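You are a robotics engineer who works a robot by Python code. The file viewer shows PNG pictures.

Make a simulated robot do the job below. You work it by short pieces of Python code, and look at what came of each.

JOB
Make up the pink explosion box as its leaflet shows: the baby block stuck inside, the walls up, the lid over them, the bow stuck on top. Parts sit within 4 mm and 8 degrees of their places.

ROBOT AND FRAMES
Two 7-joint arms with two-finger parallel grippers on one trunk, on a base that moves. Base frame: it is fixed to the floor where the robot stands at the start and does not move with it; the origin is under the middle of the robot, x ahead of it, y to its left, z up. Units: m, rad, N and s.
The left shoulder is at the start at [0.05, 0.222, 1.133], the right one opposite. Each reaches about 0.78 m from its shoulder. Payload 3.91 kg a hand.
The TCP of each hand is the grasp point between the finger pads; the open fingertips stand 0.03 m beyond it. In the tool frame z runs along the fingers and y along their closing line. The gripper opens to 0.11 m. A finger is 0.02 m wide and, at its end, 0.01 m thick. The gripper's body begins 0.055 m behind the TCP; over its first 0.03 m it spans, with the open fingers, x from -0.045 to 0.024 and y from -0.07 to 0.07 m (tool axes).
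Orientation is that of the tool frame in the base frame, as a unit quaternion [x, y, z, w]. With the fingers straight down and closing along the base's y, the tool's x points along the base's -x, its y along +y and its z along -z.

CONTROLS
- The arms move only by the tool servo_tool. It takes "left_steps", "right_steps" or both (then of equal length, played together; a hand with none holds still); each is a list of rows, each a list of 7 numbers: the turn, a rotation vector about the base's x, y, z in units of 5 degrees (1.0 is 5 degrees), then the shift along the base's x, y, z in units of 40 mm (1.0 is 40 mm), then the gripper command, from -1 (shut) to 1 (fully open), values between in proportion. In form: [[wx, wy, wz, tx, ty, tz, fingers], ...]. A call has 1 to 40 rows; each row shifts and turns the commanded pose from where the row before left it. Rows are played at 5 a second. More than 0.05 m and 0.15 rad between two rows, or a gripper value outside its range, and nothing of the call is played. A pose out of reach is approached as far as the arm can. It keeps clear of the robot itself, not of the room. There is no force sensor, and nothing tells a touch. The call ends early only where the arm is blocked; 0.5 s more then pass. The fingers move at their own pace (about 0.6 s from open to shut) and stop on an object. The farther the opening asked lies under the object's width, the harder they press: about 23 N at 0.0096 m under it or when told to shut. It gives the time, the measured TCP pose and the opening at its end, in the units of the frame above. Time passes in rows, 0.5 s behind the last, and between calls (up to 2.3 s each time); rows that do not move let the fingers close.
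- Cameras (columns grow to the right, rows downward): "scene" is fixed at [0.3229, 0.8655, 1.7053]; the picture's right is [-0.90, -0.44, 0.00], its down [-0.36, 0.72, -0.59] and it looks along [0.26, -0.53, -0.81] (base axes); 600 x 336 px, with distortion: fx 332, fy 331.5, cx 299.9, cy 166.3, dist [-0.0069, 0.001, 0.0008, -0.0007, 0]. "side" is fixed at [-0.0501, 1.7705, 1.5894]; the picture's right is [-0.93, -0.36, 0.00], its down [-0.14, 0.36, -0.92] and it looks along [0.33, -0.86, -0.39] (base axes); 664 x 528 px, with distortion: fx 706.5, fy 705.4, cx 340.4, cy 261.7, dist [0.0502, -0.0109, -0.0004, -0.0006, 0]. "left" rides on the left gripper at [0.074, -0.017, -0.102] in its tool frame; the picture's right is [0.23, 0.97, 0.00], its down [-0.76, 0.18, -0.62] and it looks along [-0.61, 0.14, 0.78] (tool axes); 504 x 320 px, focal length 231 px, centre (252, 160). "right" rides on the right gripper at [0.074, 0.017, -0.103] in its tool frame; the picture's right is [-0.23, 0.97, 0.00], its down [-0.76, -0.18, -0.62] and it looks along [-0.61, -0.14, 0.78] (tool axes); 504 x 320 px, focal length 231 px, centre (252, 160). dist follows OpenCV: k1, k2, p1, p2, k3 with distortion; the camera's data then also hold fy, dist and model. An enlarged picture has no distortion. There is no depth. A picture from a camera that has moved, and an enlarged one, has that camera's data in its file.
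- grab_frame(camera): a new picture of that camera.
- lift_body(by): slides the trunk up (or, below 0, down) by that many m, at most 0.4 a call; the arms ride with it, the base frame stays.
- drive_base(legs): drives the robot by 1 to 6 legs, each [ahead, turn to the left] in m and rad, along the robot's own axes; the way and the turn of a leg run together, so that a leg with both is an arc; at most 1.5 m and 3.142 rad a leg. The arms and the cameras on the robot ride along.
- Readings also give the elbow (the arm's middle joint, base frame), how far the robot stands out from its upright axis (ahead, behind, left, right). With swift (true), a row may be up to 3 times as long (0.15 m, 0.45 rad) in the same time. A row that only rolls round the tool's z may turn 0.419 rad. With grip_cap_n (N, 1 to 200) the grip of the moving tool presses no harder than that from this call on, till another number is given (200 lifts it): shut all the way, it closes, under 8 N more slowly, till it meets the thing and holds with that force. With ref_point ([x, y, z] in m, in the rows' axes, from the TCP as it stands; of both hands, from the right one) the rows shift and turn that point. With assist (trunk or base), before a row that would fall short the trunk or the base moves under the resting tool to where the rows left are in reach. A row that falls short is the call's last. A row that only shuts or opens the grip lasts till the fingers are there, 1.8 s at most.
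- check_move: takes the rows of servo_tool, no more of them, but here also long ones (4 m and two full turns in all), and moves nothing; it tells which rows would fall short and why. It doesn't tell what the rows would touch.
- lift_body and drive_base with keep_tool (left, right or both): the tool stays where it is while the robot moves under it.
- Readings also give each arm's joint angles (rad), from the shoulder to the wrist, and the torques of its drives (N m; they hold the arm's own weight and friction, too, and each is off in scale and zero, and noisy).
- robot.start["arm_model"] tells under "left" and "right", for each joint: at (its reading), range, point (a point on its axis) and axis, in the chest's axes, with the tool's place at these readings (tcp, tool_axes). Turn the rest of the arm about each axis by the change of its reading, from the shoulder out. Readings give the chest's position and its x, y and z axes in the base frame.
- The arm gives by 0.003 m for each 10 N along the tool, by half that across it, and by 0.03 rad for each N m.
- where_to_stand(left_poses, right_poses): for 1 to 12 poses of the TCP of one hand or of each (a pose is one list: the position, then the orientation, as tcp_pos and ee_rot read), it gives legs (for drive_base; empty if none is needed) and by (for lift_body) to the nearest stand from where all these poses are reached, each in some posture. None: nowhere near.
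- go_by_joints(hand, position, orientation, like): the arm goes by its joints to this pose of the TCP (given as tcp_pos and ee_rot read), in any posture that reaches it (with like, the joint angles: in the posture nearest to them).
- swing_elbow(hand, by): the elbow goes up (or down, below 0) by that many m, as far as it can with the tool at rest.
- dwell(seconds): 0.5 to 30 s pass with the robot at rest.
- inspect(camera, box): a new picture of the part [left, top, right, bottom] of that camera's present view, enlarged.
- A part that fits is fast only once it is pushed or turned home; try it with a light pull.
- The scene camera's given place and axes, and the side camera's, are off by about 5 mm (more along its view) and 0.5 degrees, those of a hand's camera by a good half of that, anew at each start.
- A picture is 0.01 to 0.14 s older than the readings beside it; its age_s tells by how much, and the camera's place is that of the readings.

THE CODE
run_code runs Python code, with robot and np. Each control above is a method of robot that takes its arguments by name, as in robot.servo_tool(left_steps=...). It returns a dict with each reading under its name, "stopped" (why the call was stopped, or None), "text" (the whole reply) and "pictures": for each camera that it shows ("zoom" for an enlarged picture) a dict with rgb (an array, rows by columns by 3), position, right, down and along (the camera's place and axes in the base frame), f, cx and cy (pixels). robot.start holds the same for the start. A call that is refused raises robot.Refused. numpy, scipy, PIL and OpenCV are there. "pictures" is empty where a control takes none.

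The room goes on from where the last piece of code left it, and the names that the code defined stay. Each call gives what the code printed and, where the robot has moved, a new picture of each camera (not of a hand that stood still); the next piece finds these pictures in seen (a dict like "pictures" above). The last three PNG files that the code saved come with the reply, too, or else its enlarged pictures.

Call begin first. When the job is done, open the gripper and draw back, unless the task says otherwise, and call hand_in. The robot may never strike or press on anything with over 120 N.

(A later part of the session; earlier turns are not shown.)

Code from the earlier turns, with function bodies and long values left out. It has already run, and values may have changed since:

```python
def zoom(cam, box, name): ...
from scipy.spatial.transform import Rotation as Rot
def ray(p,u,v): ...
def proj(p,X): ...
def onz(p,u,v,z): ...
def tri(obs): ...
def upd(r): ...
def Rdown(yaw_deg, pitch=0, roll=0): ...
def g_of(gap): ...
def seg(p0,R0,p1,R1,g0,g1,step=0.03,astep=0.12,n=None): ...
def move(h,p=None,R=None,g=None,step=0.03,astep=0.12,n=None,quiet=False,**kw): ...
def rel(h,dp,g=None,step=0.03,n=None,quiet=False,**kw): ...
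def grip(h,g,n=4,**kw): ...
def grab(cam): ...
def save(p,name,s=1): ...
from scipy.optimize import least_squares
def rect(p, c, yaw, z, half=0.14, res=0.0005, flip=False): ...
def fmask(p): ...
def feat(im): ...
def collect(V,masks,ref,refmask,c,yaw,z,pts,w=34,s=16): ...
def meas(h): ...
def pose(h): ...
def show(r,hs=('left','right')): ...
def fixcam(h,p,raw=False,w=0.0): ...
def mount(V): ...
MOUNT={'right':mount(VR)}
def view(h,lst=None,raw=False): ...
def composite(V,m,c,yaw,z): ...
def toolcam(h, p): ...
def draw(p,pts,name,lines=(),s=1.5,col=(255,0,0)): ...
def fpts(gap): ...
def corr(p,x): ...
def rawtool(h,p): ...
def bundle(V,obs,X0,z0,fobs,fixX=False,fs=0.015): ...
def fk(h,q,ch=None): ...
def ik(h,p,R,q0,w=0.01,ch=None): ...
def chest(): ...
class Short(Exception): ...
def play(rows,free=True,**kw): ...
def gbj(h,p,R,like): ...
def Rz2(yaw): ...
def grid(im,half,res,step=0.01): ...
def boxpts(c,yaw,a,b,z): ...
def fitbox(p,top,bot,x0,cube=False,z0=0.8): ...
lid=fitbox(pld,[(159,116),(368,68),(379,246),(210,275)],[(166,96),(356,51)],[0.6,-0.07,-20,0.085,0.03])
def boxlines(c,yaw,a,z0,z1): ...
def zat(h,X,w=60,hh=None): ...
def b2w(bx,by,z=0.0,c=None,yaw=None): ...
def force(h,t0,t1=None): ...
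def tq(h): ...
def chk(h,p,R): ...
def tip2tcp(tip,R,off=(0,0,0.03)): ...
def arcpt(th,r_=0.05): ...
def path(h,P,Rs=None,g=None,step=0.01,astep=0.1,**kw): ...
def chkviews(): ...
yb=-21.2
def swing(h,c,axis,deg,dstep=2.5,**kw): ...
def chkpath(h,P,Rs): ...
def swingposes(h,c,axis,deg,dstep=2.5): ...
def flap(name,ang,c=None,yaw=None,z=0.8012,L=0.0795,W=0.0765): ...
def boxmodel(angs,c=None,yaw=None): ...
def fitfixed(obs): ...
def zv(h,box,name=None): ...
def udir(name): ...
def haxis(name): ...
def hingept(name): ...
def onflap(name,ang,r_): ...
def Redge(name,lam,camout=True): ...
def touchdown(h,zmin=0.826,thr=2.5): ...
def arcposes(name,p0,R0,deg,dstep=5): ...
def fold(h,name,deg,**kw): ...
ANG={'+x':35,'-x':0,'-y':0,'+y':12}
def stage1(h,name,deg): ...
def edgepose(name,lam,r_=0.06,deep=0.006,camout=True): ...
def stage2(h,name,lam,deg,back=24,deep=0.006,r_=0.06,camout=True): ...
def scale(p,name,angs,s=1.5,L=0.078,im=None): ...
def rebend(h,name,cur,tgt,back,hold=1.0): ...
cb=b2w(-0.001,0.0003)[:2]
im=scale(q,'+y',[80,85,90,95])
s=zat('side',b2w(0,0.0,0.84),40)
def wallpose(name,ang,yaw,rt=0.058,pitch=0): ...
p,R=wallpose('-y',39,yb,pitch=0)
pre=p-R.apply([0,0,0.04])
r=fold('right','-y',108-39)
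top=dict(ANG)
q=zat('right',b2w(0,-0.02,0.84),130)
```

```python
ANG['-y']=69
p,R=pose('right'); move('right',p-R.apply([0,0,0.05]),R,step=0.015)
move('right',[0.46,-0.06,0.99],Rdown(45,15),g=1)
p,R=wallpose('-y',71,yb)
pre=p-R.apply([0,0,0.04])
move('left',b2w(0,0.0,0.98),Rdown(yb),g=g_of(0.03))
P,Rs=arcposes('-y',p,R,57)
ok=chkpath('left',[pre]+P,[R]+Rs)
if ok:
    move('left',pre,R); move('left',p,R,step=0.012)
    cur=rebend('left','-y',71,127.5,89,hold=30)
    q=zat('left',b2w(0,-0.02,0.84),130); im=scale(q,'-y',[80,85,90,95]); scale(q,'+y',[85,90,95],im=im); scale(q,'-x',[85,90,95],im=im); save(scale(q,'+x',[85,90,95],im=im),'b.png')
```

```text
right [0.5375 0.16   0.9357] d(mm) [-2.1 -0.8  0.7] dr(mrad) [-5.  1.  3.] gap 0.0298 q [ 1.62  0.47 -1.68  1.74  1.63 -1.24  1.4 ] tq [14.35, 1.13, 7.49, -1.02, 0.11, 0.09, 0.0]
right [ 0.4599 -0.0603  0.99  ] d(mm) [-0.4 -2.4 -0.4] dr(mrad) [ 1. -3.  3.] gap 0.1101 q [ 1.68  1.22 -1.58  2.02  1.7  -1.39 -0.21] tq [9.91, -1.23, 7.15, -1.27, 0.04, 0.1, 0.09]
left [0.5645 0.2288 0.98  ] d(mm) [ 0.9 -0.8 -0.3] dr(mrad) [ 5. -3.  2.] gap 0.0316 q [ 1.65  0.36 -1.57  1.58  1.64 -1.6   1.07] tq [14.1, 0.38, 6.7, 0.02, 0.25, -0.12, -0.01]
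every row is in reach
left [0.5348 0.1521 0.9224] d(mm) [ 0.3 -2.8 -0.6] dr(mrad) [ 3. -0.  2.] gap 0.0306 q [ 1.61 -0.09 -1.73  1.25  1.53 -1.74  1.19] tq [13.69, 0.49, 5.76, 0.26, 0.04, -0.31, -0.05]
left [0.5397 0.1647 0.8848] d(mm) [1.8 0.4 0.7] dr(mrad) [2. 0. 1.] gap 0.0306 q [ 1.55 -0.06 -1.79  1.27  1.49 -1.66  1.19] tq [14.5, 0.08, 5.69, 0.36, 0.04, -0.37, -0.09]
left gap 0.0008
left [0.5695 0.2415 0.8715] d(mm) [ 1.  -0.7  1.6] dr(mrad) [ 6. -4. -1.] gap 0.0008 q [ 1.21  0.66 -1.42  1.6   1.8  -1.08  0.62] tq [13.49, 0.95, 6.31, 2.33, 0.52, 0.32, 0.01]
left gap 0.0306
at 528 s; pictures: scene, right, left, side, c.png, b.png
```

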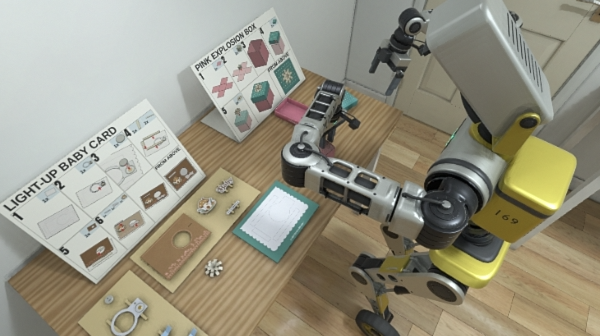

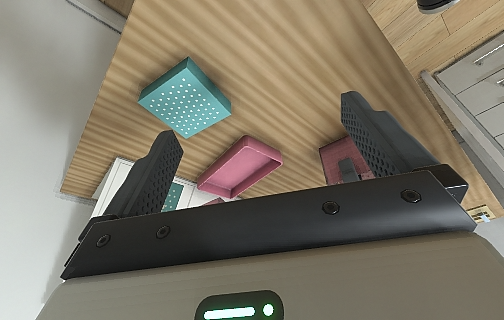

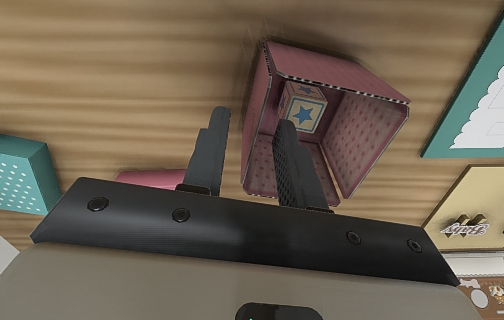

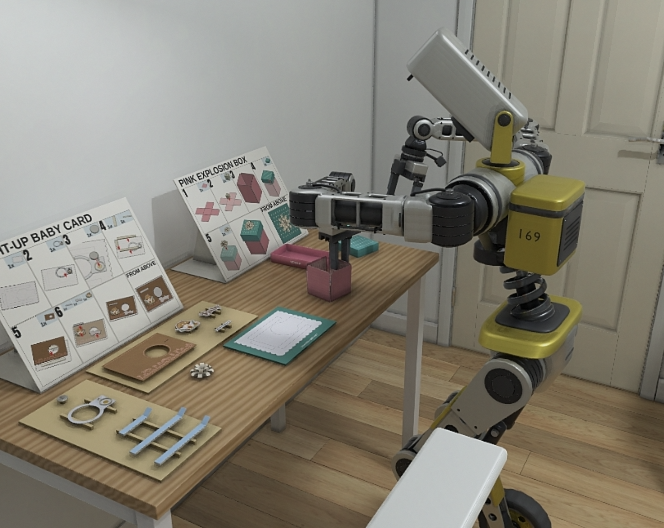

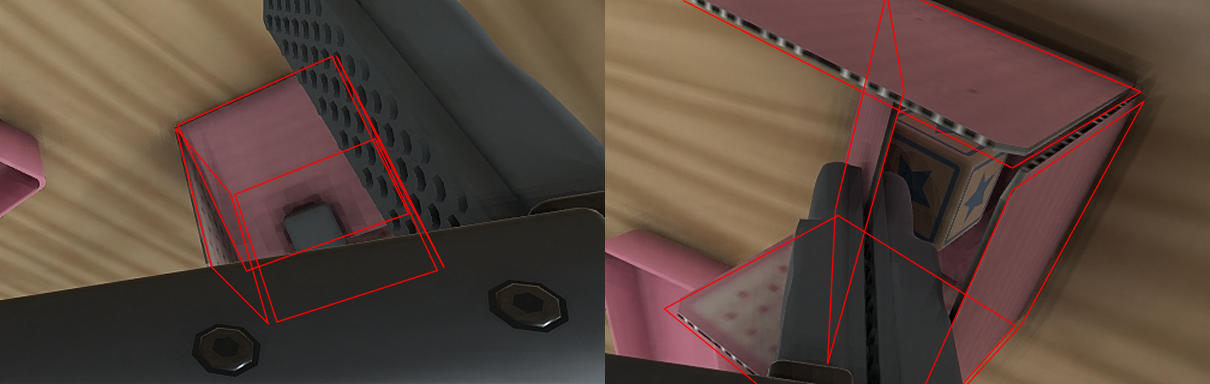

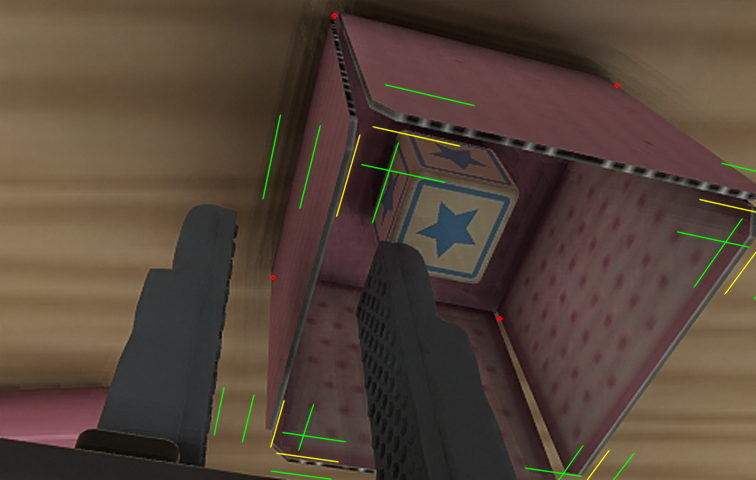

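```python
ANG.update({'-y':89,'+y':90.5,'+x':88,'-x':88.5})
rel('left',[0,0,0.06],step=0.015)
def lookpose(h,target,dist,R,uv=(252,85)):
    # place the hand so that target appears at pixel uv at given distance
    t,M=MOUNT[h]; d=M@np.array([(uv[0]-252)/230.7,(uv[1]-160)/230.7,1]); d/=np.linalg.norm(d)
    return np.array(target)-R.apply(t+d*dist)
TV=[]
for R in (Rdown(yb,-19),Rdown(yb-90,-19),Rdown(yb-90,15),Rdown(yb,15)):
    p=lookpose('left',[*cb,0.88],0.215,R)
    move('left',p,R,g=1,quiet=True); robot.dwell(seconds=0.5)
    TV.append(zat('left',[*cb,0.865],100,64))
ims=[grid(rect(p,cb,yb,0.8795,half=0.055,res=0.0002)[0],0.055,0.0002) for p in TV]
save(np.vstack([np.hstack(ims[:2]),np.hstack(ims[2:])]),'a.png')
```

```text
left [0.5499 0.19   0.9497] d(mm) [ 2.6 -0.1  0.4] dr(mrad) [-1.  1.  6.] gap 0.0306 q [ 1.61  0.24 -1.6   1.52  1.61 -1.57  1.13] tq [13.83, -0.02, 6.37, -0.04, 0.15, -0.06, -0.08]
at 540 s; pictures: scene, left, side, a.png
```

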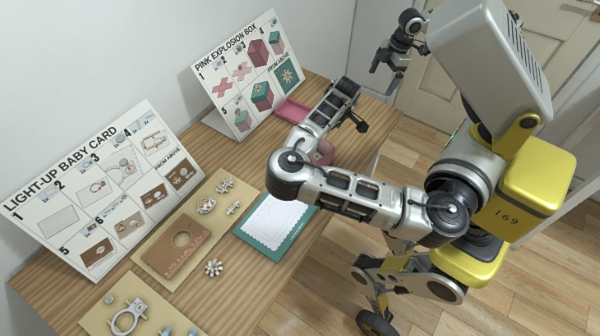

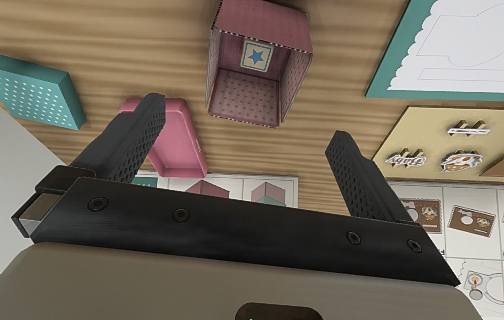

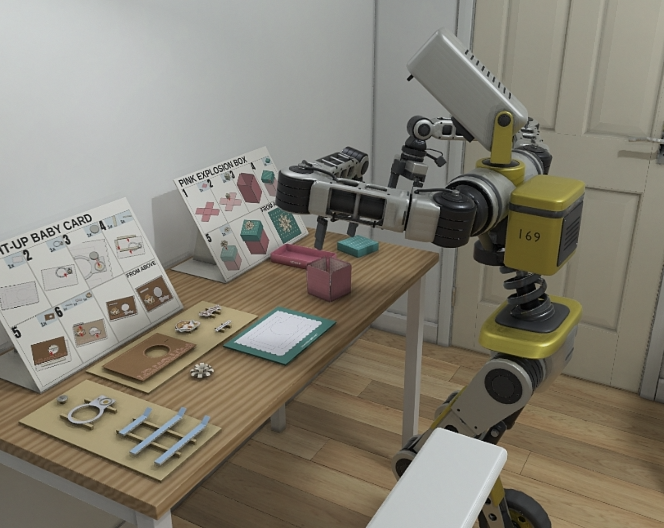

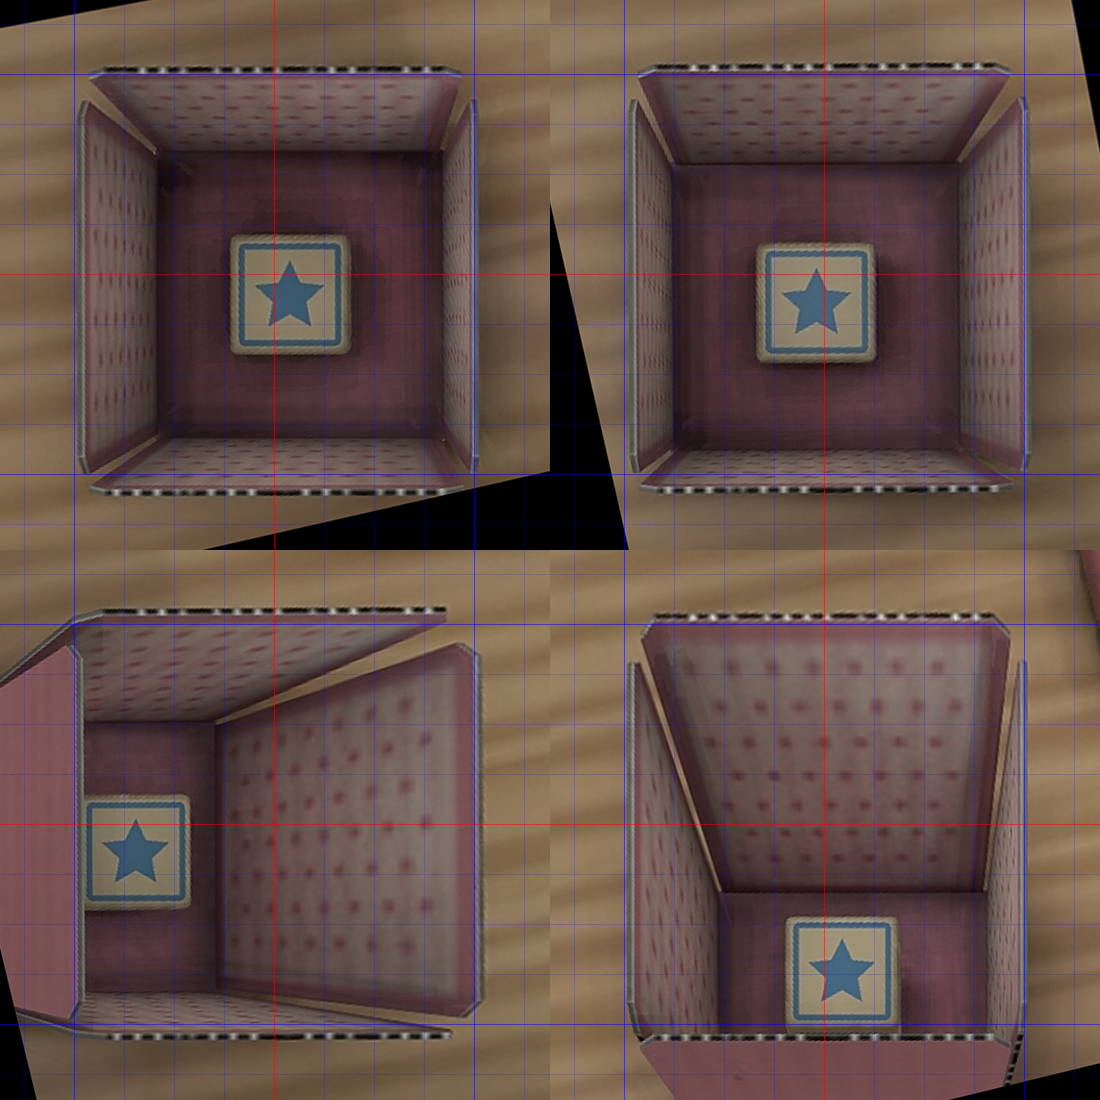

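```python
cb=b2w(-0.0018,-0.0008)[:2]; yb+=0.2
move('left',b2w(0,0,0.94),Rdown(yb-90),g=g_of(0.039))
grip('left',g_of(0.039),n=3)
move('left',b2w(0,0,0.90),Rdown(yb-90),step=0.012)
q=zat('left',b2w(0,0,0.83),120); draw(q,[],'c.png',boxlines(cb,yb,0.03,0.801,0.831))
move('left',b2w(0,0,0.847),Rdown(yb-90),step=0.008)
grip('left',g_of(0.02),n=8,grip_cap_n=6,free=False)
s0=zat('side',b2w(0,0.0,0.83),40)
rel('left',[0,0,0.006],step=0.0015,free=False)
s1=zat('side',b2w(0,0.0,0.83),40)
rel('left',[0,0,-0.0063],step=0.0015,free=False)
save(np.hstack([s0['rgb'],s1['rgb']]),'a.png')
```

```text
left [0.5622 0.2289 0.9399] d(mm) [-1.3  0.1 -0.8] dr(mrad) [ 0. -0. -3.] gap 0.0387 q [ 1.63  0.37 -1.66  1.61  1.62 -1.5  -0.48] tq [14.25, 0.47, 6.34, -0.13, 0.09, -0.16, -0.07]
left gap 0.0387
left [0.5624 0.2288 0.8998] d(mm) [ 0.3 -0.1 -1.4] dr(mrad) [ 1. -4.  1.] gap 0.0387 q [ 1.56  0.36 -1.71  1.59  1.56 -1.43 -0.48] tq [13.81, -0.47, 6.35, 0.46, 0.07, -0.06, -0.01]
left [0.5625 0.2291 0.847 ] d(mm) [ 0.7  1.7 -0. ] dr(mrad) [ 1. -4.  1.] gap 0.0387 q [ 1.47  0.34 -1.76  1.55  1.47 -1.35 -0.49] tq [13.85, -0.49, 6.14, 0.96, 0.08, 0.0, -0.03]
left gap 0.0296
left [0.5625 0.2291 0.853 ] d(mm) [ 0.5 -0.9  1.7] dr(mrad) [ 1. -4.  4.] gap 0.0296 q [ 1.48  0.35 -1.75  1.56  1.48 -1.36 -0.49] tq [14.02, -0.16, 6.29, 1.12, 0.09, -0.08, 0.01]
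left [0.5625 0.2291 0.8467] d(mm) [0.2 0.3 2.2] dr(mrad) [ 1. -4.  1.] gap 0.0296 q [ 1.47  0.34 -1.75  1.55  1.47 -1.35 -0.49] tq [13.7, -0.56, 6.2, 0.71, 0.06, -0.01, -0.01]
at 552 s; pictures: scene, left, side, c.png, a.png
```

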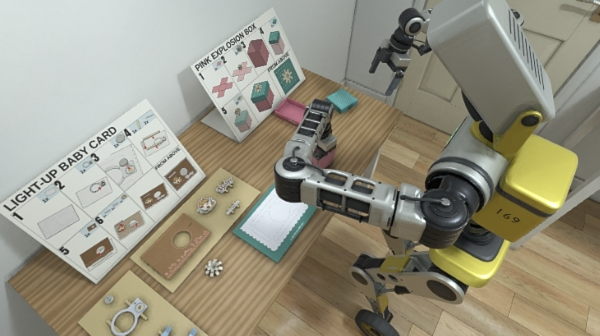

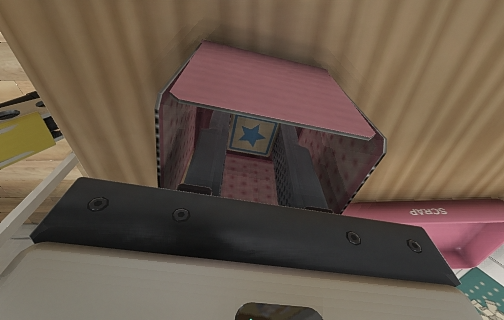

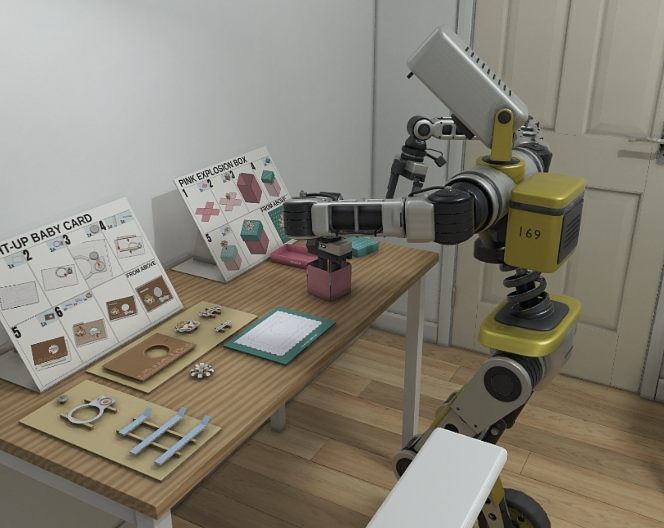

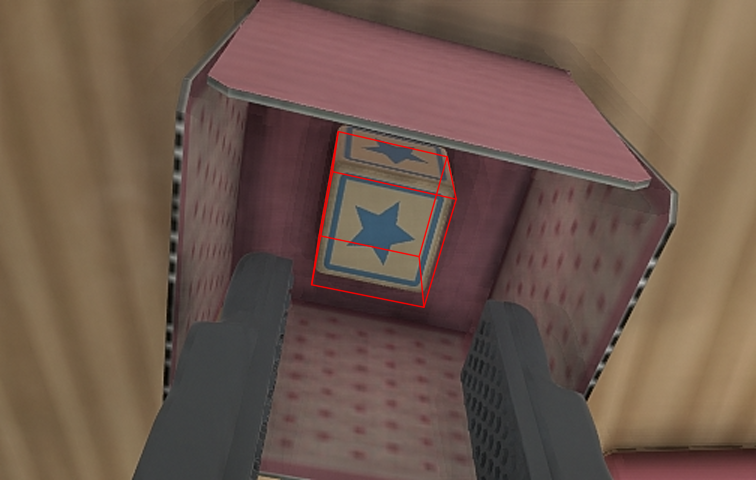

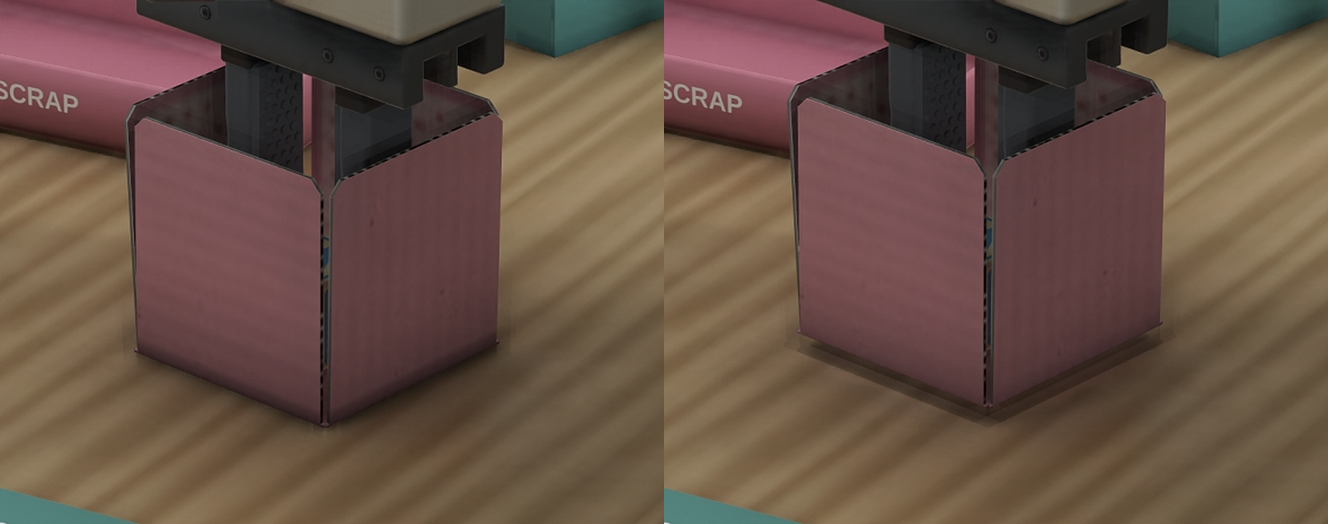

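```python
grip('left',g_of(0.038),n=4,free=False)
move('left',b2w(0,0,0.95),Rdown(yb-90),step=0.012)
move('left',b2w(0,0.15,0.98),Rdown(yb-90,10),g=1)
move('right',[0.585,-0.085,0.92],Rdown(lid[2]+90),g=1)
pld=zat('right',[lid[0],lid[1],0.815],100)
draw(pld,[],'a.png',boxlines(lid[:2],lid[2],lid[3],0.8,0.8254))
```

```text
left gap 0.0376
left [0.5624 0.229  0.9501] d(mm) [-0.3  1.   1.1] dr(mrad) [ 1. -4.  4.] gap 0.0376 q [ 1.68  0.37 -1.67  1.62  1.66 -1.51 -0.48] tq [13.82, 0.29, 6.44, 0.19, 0.18, -0.09, -0.1]
left [0.6163 0.3689 0.9802] d(mm) [1.4 0.1 1.5] dr(mrad) [ 2.  2. -1.] gap 0.1097 q [ 1.69  0.82 -1.59  1.64  1.79 -1.52 -0.89] tq [12.48, -0.47, 6.65, 0.14, 0.23, 0.1, -0.03]
right [ 0.5849 -0.0852  0.9197] d(mm) [-0.5 -1.3 -2.2] dr(mrad) [-3.  4. -0.] gap 0.1101 q [ 1.59  0.7  -1.7   1.3   1.62 -1.48 -0.75] tq [16.69, 0.73, 6.56, -0.43, -0.18, 0.03, 0.09]
at 558 s; pictures: scene, right, left, side, a.png
```

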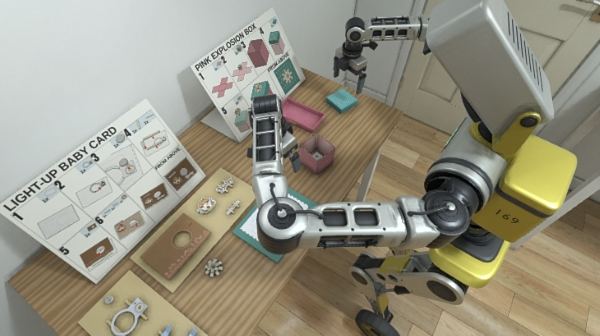

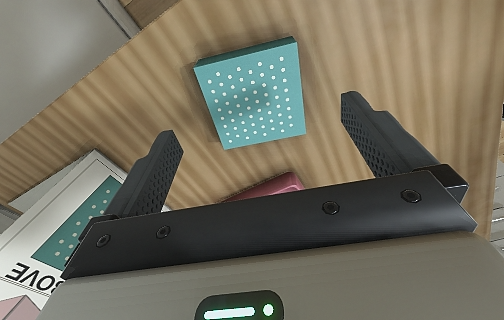

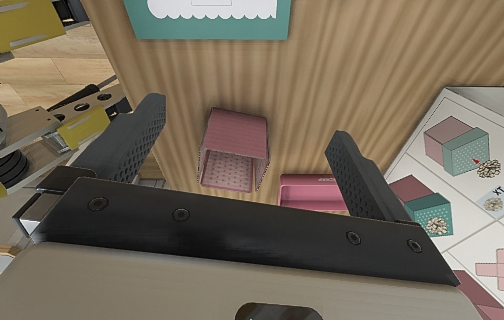

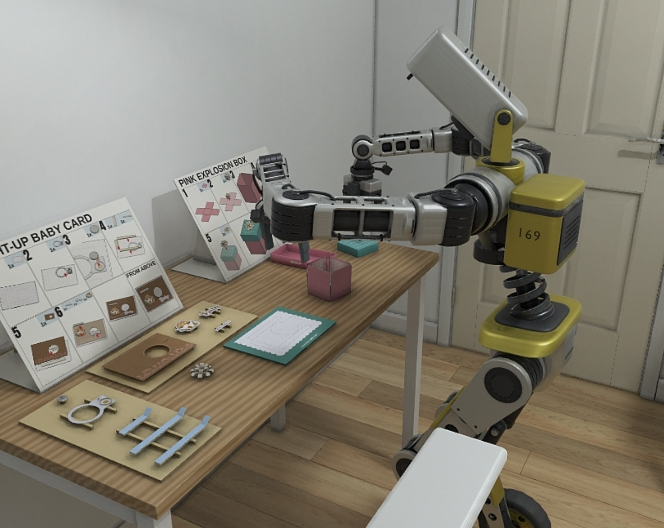

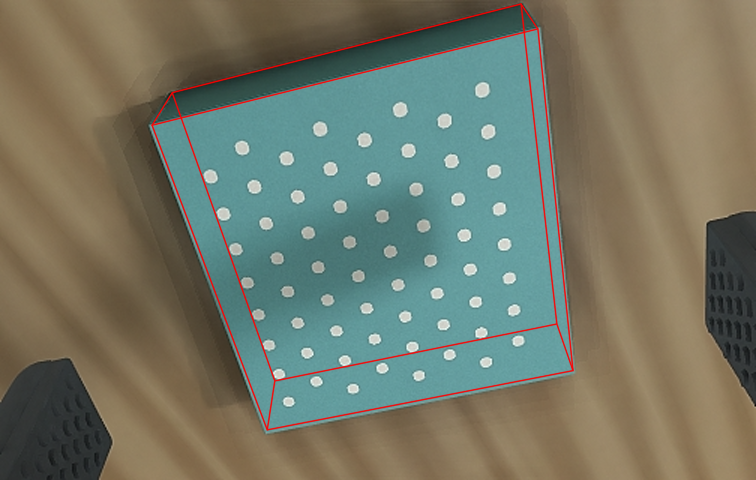

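```python
RLid=Rdown(lid[2]+90)
move('right',[lid[0],lid[1],0.87],RLid,step=0.02)
move('right',[lid[0],lid[1],0.836],RLid,step=0.01)
q0=view('right')
grip('right',g_of(0.07),n=8,grip_cap_n=12,free=False)
plid_in0=zv('right',[110,20,400,205])
rel('right',[0,0,0.08],step=0.015)
plid_in=zv('right',[110,20,400,205],'a.png')
move('right',[0.52,0.03,1.02],Rdown(yb+90,30))
move('right',[0.53,0.07,1.05],Rdown(yb+90,75))
move('left',b2w(0.0,0.14,0.99),Rdown(yb-90,55))
pr_,Rr_=pose('right'); lc_=pr_+Rr_.apply([0,0,0.036])
pu=zat('left',lc_,55); save(pu,'b.png',1.5)
```

```text
right [ 0.5928 -0.0734  0.8701] d(mm) [-0.9  2.8  0.9] dr(mrad) [-3.  2. -1.] gap 0.1101 q [ 1.5   0.64 -1.7   1.25  1.57 -1.39 -0.74] tq [15.76, 0.45, 6.57, -0.79, -0.14, 0.0, 0.12]
right [ 0.5927 -0.0737  0.836 ] d(mm) [-1.5  0.7  0.2] dr(mrad) [-3.  1. -1.] gap 0.1101 q [ 1.44  0.62 -1.74  1.21  1.56 -1.31 -0.75] tq [16.1, 0.73, 6.42, -0.79, -0.15, -0.03, 0.09]
right gap 0.086
right [ 0.5927 -0.0738  0.9161] d(mm) [-0.4 -0.3  0.4] dr(mrad) [-3.  1. -1.] gap 0.086 q [ 1.57  0.66 -1.67  1.27  1.59 -1.48 -0.74] tq [15.95, 1.0, 6.83, -0.11, -0.05, -0.16, 0.09]
right [0.5198 0.0298 1.0198] d(mm) [-1.3 -1.5 -1.1] dr(mrad) [ 1. -3. -1.] gap 0.086 q [ 1.57  0.97 -1.44  1.83  1.89 -1.26 -0.59] tq [11.99, 0.28, 7.52, -0.99, 0.16, 0.45, 0.06]
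right [0.5301 0.07   1.0499] d(mm) [ 0.9 -0.4 -0.9] dr(mrad) [-0. -0.  1.] gap 0.086 q [ 1.14  1.07 -1.15  1.85  2.48 -0.78 -1.15] tq [11.12, 3.28, 8.13, 0.81, 0.83, 0.42, 0.08]
left [0.6124 0.3596 0.9904] d(mm) [-1.4  0.1  3.3] dr(mrad) [2. 0. 1.] gap 0.1097 q [ 1.34  0.98 -1.33  1.49  2.36 -1.31 -1.34] tq [12.28, 1.79, 6.76, 1.34, 0.86, 0.2, -0.01]
at 571 s; pictures: scene, right, left, side, a.png, b.png
```

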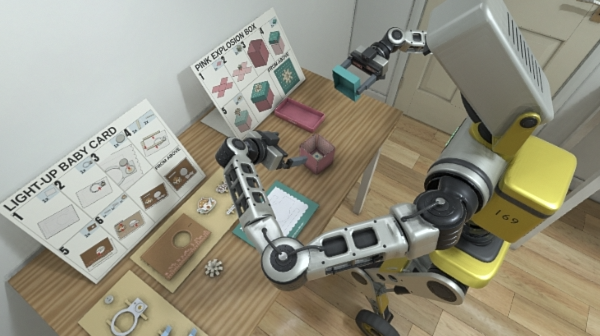

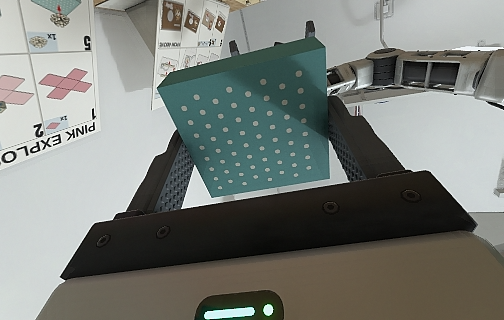

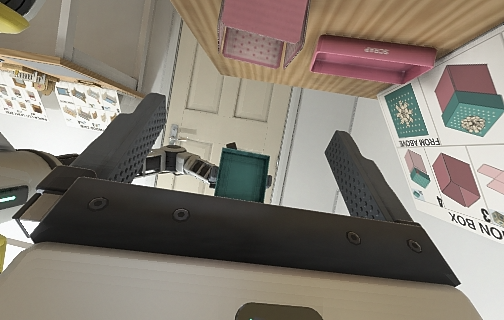

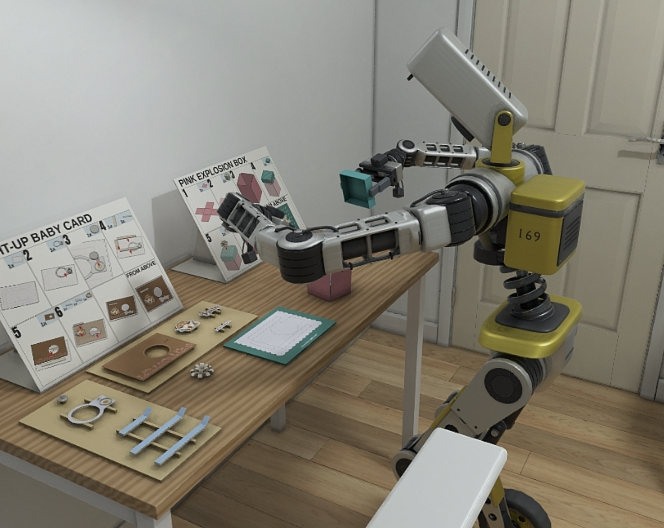

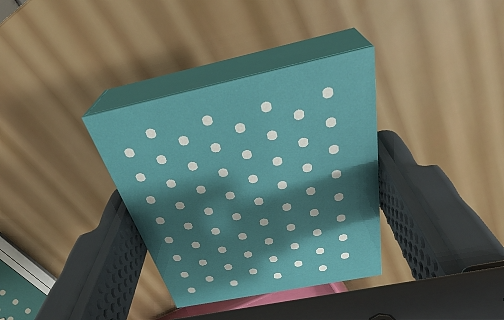

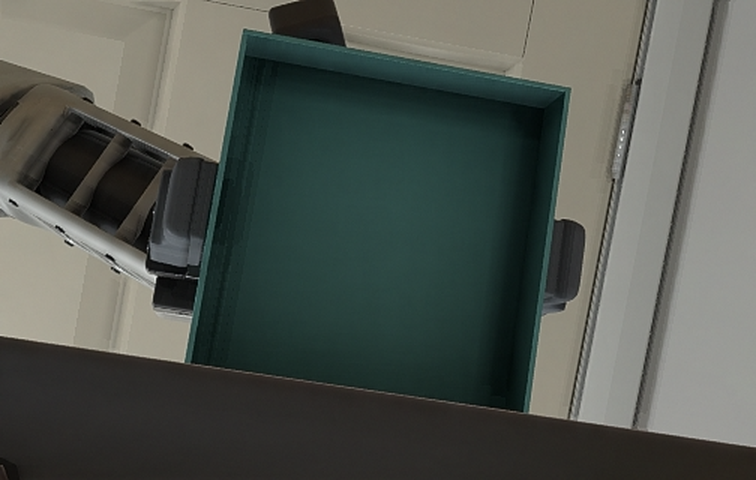

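```python
move('right',[0.51,0.03,1.02],Rdown(yb+90,30),quiet=True)
move('right',[0.50,0.03,0.98],Rdown(yb+90,0))
move('left',b2w(0,0.12,1.0),Rdown(yb-60,10),quiet=True)
move('left',b2w(0,0.12,1.0),Rdown(yb+20,0),quiet=True)
RH=Rdown(yb+90,-65)
move('left',b2w(0,0.12,0.98),Rdown(yb+80,-30),quiet=True)
pH=tip2tcp(b2w(0,-0.003,0.821),RH)
pre=pH-RH.apply([0,0,0.085])
move('left',pre+[0,0,0.05],RH,g=1)
chkpath('left',[pre,pH],[RH,RH])
move('left',pre,RH)
q=zat('left',b2w(0,0,0.84),130); draw(q,[],'a.png',boxlines(cb,yb,0.08,0.8,0.88))
plid_in=zv('right',[110,20,400,205],'b.png')
```

```text
right [0.5002 0.0301 0.9798] d(mm) [ 1.8  0.4 -1.7] dr(mrad) [-2. -3. -0.] gap 0.086 q [ 1.65  0.74 -1.56  1.84  1.64 -1.61 -0.32] tq [12.92, 0.86, 7.47, -0.81, -0.05, -0.05, 0.0]
left [0.5985 0.3234 0.9194] d(mm) [-1.1  0.1 -1.5] dr(mrad) [-2. -1.  3.] gap 0.1097 q [ 1.15  0.9  -1.39  1.44  2.51 -1.14  1.56] tq [11.96, 1.7, 6.42, 1.55, 0.92, -0.02, -0.07]
every row is in reach
left [0.5984 0.3234 0.8696] d(mm) [-2.1  0.8  0.1] dr(mrad) [0. 1. 0.] gap 0.1097 q [ 1.08  0.85 -1.43  1.34  2.52 -1.13  1.44] tq [12.15, 1.94, 6.37, 1.82, 1.03, -0.25, -0.03]
at 584 s; pictures: scene, right, left, side, a.png, b.png
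```

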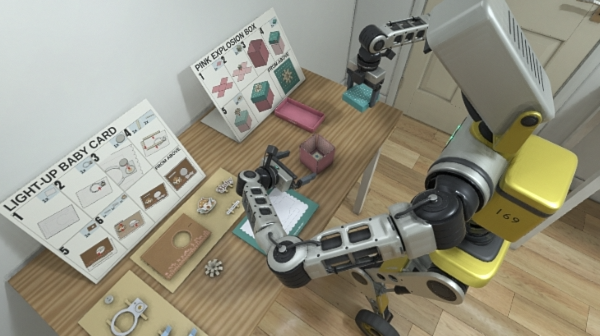

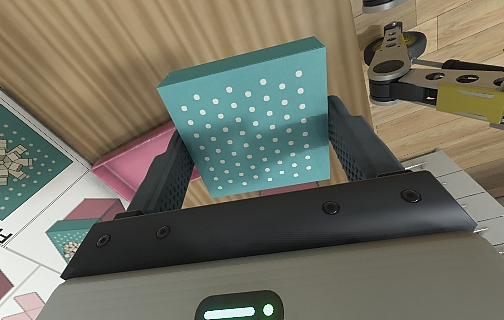

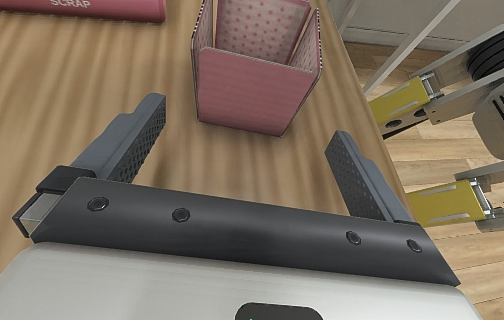

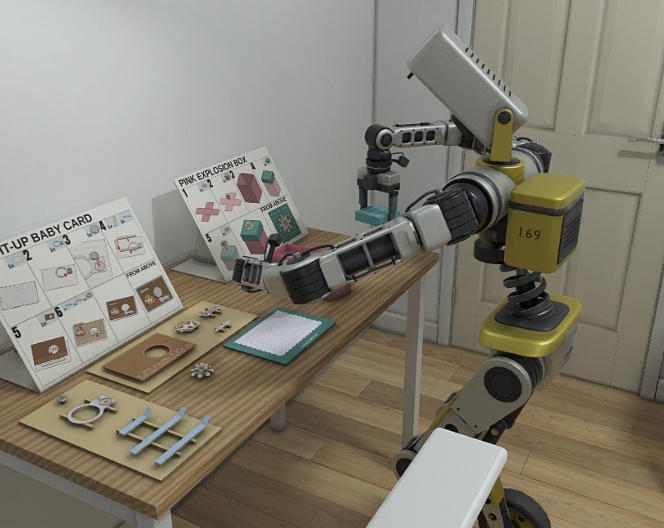

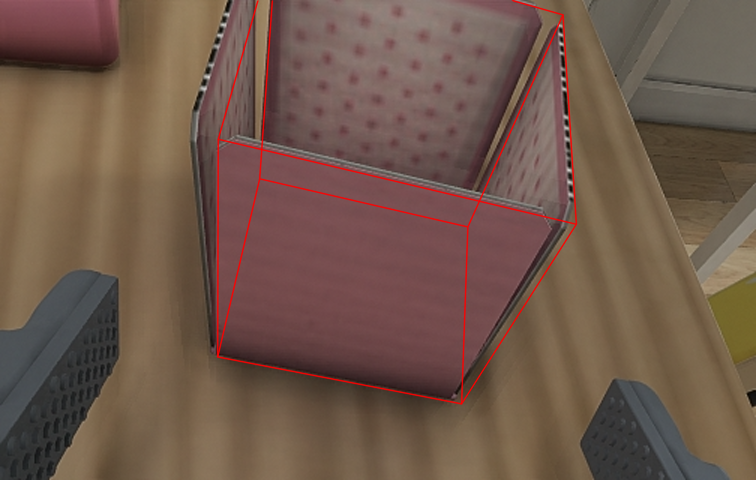

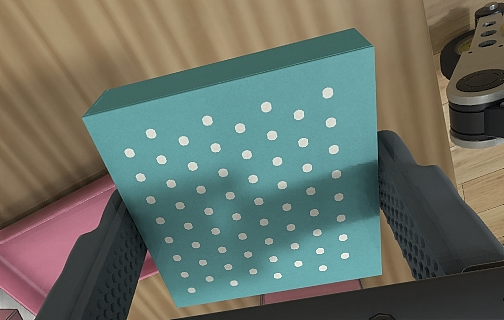

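```python
cb=b2w(0.0015,0)[:2]
pH=tip2tcp(b2w(0,-0.003,0.821),RH)
move('left',pH,RH,step=0.012)
rows=[[0]*6+[g_of(g)] for g in (0.10,0.094,0.09,0.086,0.083,0.0795,0.0795,0.0795,0.0795)]
r=play({'left':rows},grip_cap_n=4,free=False); show(r,('left',))
q=zv('left',[60,0,440,240]); draw(q,[],'a.png',boxlines(cb,yb,0.08,0.8,0.88))
save(zat('scene',b2w(0,0,0.85),35),'b.png',1.5)
def fitlid(p,top,bot):
    tc=toolcam('right',p)
    def pts(x):
        R=Rot.from_rotvec(x[3:6]); a=x[6]/2
        T=np.array([[a,-a,-x[7]],[a,a,-x[7]],[-a,a,-x[7]],[-a,-a,-x[7]]]); B=T*[1,1,0]
        return x[:3]+R.apply(T),x[:3]+R.apply(B)
    def f(x):
        T,B=pts(x); return np.r_[(proj(tc,T)-top).ravel(),(proj(tc,B[:2])-bot).ravel(),(x[6]-0.0864)/0.0003,(x[7]-0.0255)/0.0005,x[3:6]/0.01,(x[2]-0.036)/0.001]
    s=least_squares(f,[0,0,0.036,0,0,0,0.0864,0.0255],x_scale=0.001); print(s.x,np.round(s.fun,1)); return s.x
lin=fitlid(plid_in,np.array([(82,118),(374,46),(382,274),(177,308)]),np.array([(106,90),(354,27)]))
```

```text
left [0.5725 0.2508 0.8339] d(mm) [ 0.2 -0.5  2. ] dr(mrad) [ 2. -1. -0.] gap 0.1097 q [ 1.04  0.7  -1.48  1.36  2.48 -0.95  1.48] tq [12.27, 1.38, 6.25, 2.47, 0.86, -0.14, -0.08]
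left [0.5725 0.2508 0.8339] d(mm) [ 0.3 -0.6  2. ] dr(mrad) [ 2. -1. -0.] gap 0.0794 q [ 1.04  0.7  -1.48  1.36  2.48 -0.95  1.48] tq [12.8, 1.52, 6.11, 2.35, 0.88, -0.17, -0.05]
[ 0.0007  0.0002  0.0375 -0.0011 -0.0041 -0.0023  0.0862  0.0254] [-0.3 -0.3  0.3  0.  -0.1  0.3  0.6 -0.1 -0.8  0.3  0.3  0.2 -0.7 -0.2
 -0.1 -0.4 -0.2  1.5]
at 589 s; pictures: scene, left, side, a.png, b.png
```

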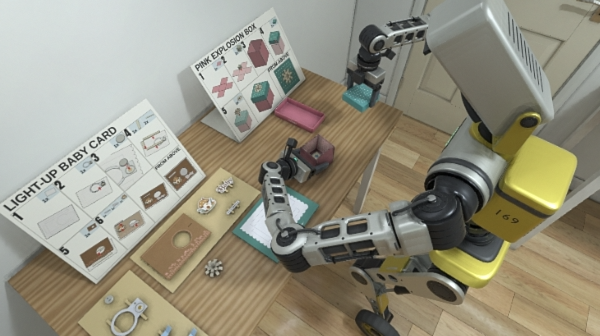

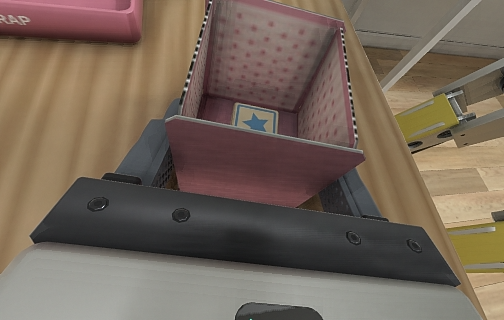

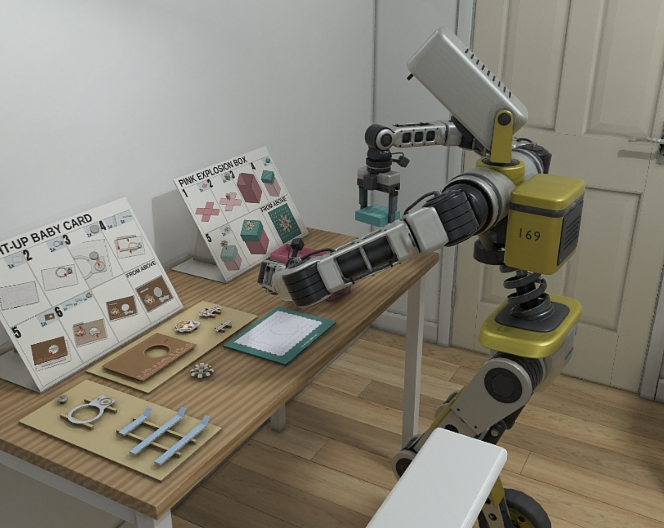

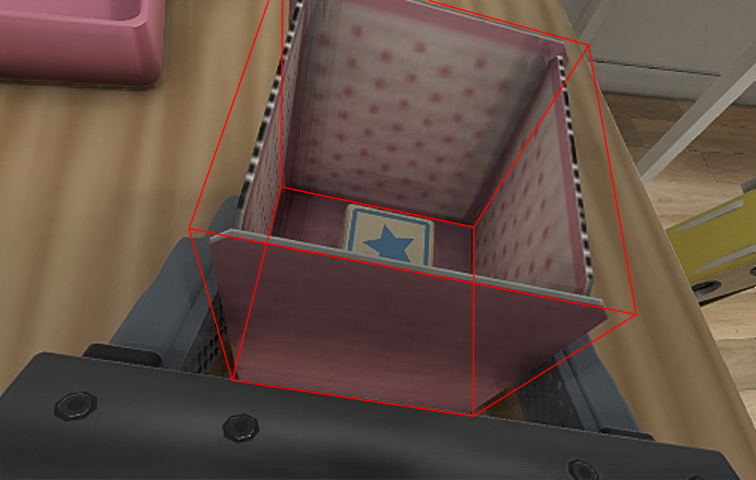

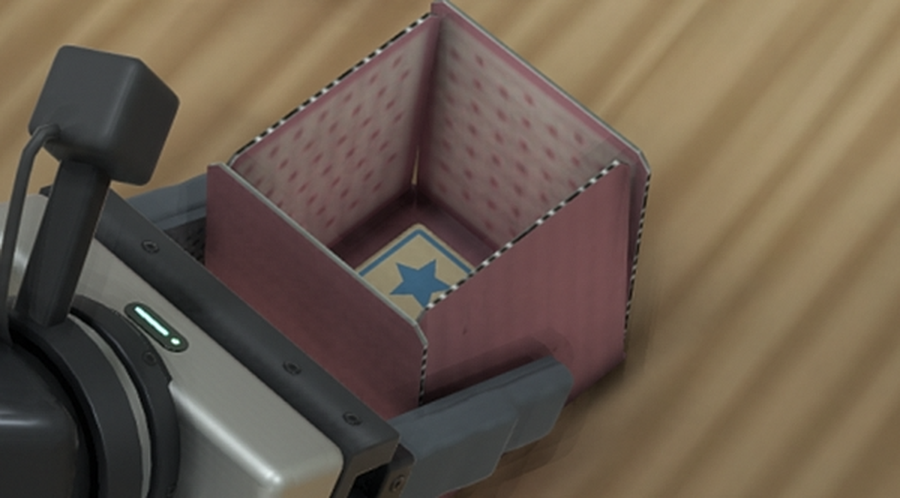

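```python
RLd=Rdown(yb+90)
def lidtcp(bx,by,zrim): return b2w(bx,by,zrim)-RLd.apply([0.0007,0.0002,0.0365])
move('right',lidtcp(0,-0.06,0.93),RLd)
move('right',lidtcp(0,0,0.91),RLd,step=0.015)
move('right',lidtcp(0,0,0.885),RLd,step=0.008)
def lidviews(zrim,bx=0,by=0):
    c=b2w(bx,by)[:2]
    L=boxlines(c,yb,0.0862,zrim,zrim+0.0254)
    B=boxlines(cb,yb,0.0805,0.8,0.88)
    q=zv('left',[110,0,430,204]); im=draw(q,[],None,L); q2=dict(q); save(im,'a.png')
    q=zv('right',[120,0,380,165]); draw(q,[],'b.png',B,col=(255,255,0))
    s=zat('scene',b2w(0,0,0.86),30); draw(s,[],'c.png',L[4:8])
lidviews(0.885)
```

```text
right [0.5427 0.1727 0.9664] d(mm) [-0.  -1.3 -0.7] dr(mrad) [-1. -3. -1.] gap 0.086 q [ 1.62  0.28 -1.56  1.56  1.61 -1.59 -0.14] tq [14.47, 0.8, 7.33, -0.57, -0.16, 0.0, 0.11]
right [0.5641 0.2288 0.9465] d(mm) [-1.3 -0.3 -0.3] dr(mrad) [-1. -3. -1.] gap 0.086 q [ 1.61  0.08 -1.6   1.36  1.61 -1.56 -0.14] tq [15.66, 1.59, 7.31, -0.44, -0.09, -0.03, 0.09]
right [0.5644 0.2288 0.9213] d(mm) [ 1.1 -0.8 -1.1] dr(mrad) [-1. -3. -1.] gap 0.086 q [ 1.56  0.07 -1.62  1.35  1.57 -1.52 -0.14] tq [15.08, 0.23, 6.81, -0.64, -0.07, -0.03, 0.09]
at 594 s; pictures: scene, right, side, a.png, b.png, c.png
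```

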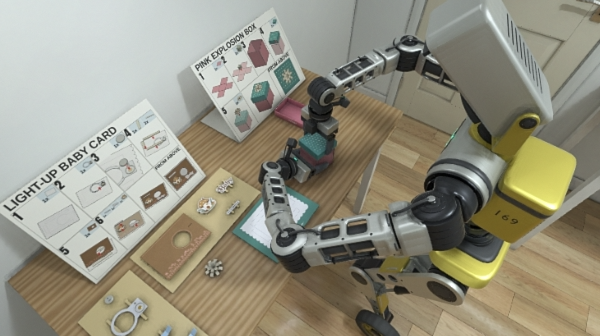

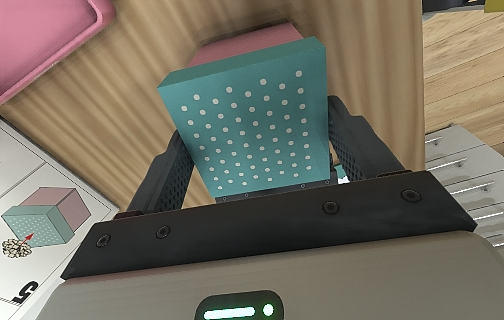

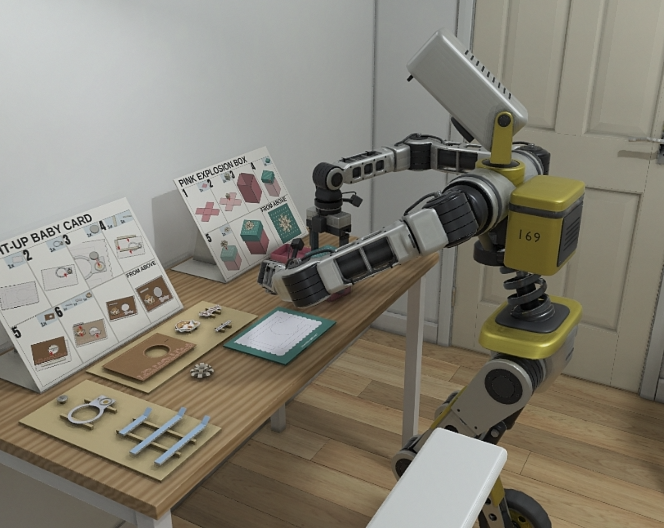

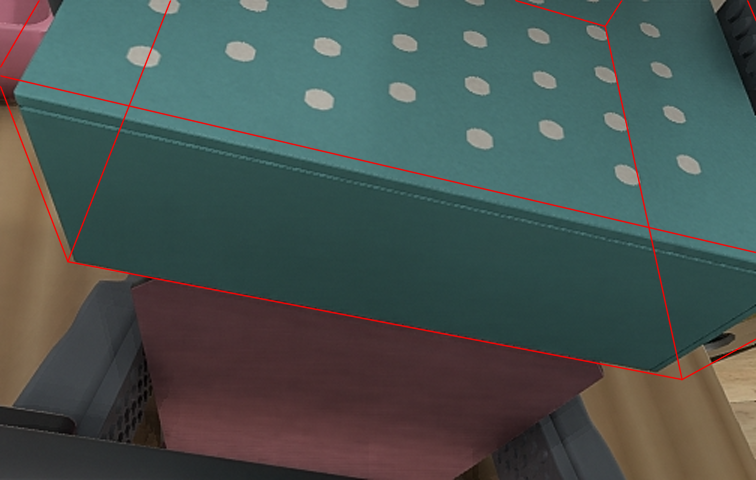

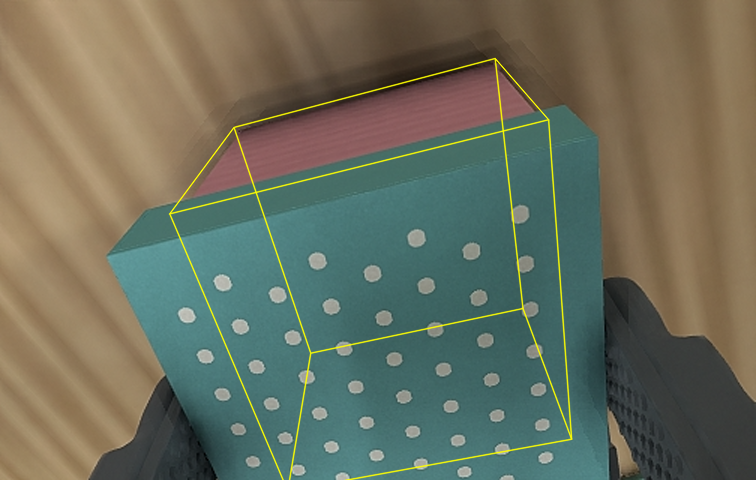

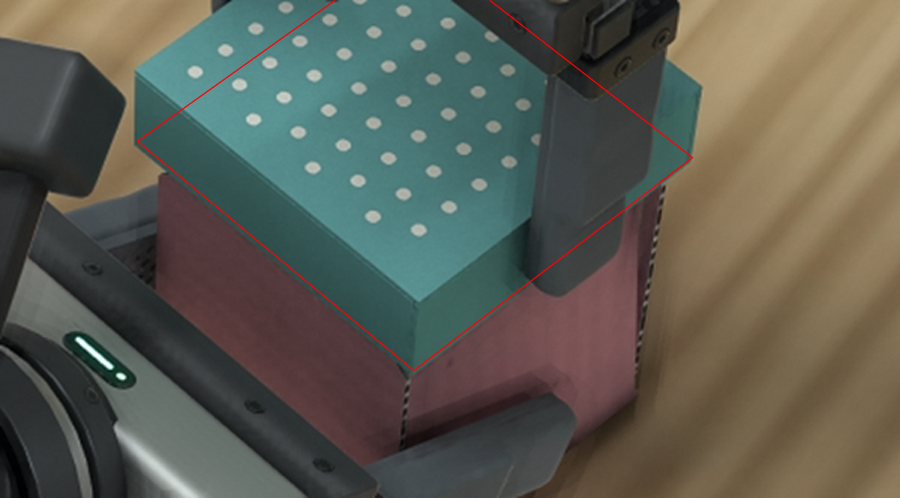

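```python
t0=tq('right'); zr=0.885
for i in range(8):
    r=rel('right',[0,0,-0.0015],quiet=True,free=False); zr-=0.0015; F=force('right',t0)
    print(round(zr,4),pose('right')[0],meas('right')[0],F)
    if F[2]>3.5: break
lidviews(zr)
```

```text
0.8835 [0.5644 0.2288 0.9198] [0.5655 0.2281 0.9203] [-0.2913  0.342   0.2893]
0.882 [0.5644 0.2288 0.9183] [0.5656 0.2285 0.9188] [ 0.1105 -0.2086  0.3436]
0.8805 [0.5644 0.2288 0.9168] [0.5652 0.2282 0.917 ] [-0.1129 -0.1099 -0.033 ]
0.879 [0.5644 0.2288 0.9153] [0.5647 0.2287 0.9157] [-0.3489 -0.3866  0.6461]
0.8775 [0.5644 0.2288 0.9138] [0.5648 0.2287 0.914 ] [-0.0959 -0.2443  0.0931]
0.876 [0.5644 0.2288 0.9123] [0.5647 0.2282 0.913 ] [-0.1013  0.3216  0.2137]
0.8745 [0.5644 0.2288 0.9108] [0.5642 0.2288 0.9121] [ 0.0629 -0.3352  0.5784]
0.873 [0.5644 0.2288 0.9093] [0.5644 0.2278 0.9098] [0.3617 0.9535 0.4211]
at 597 s; pictures: scene, right, side, a.png, b.png, c.png
```

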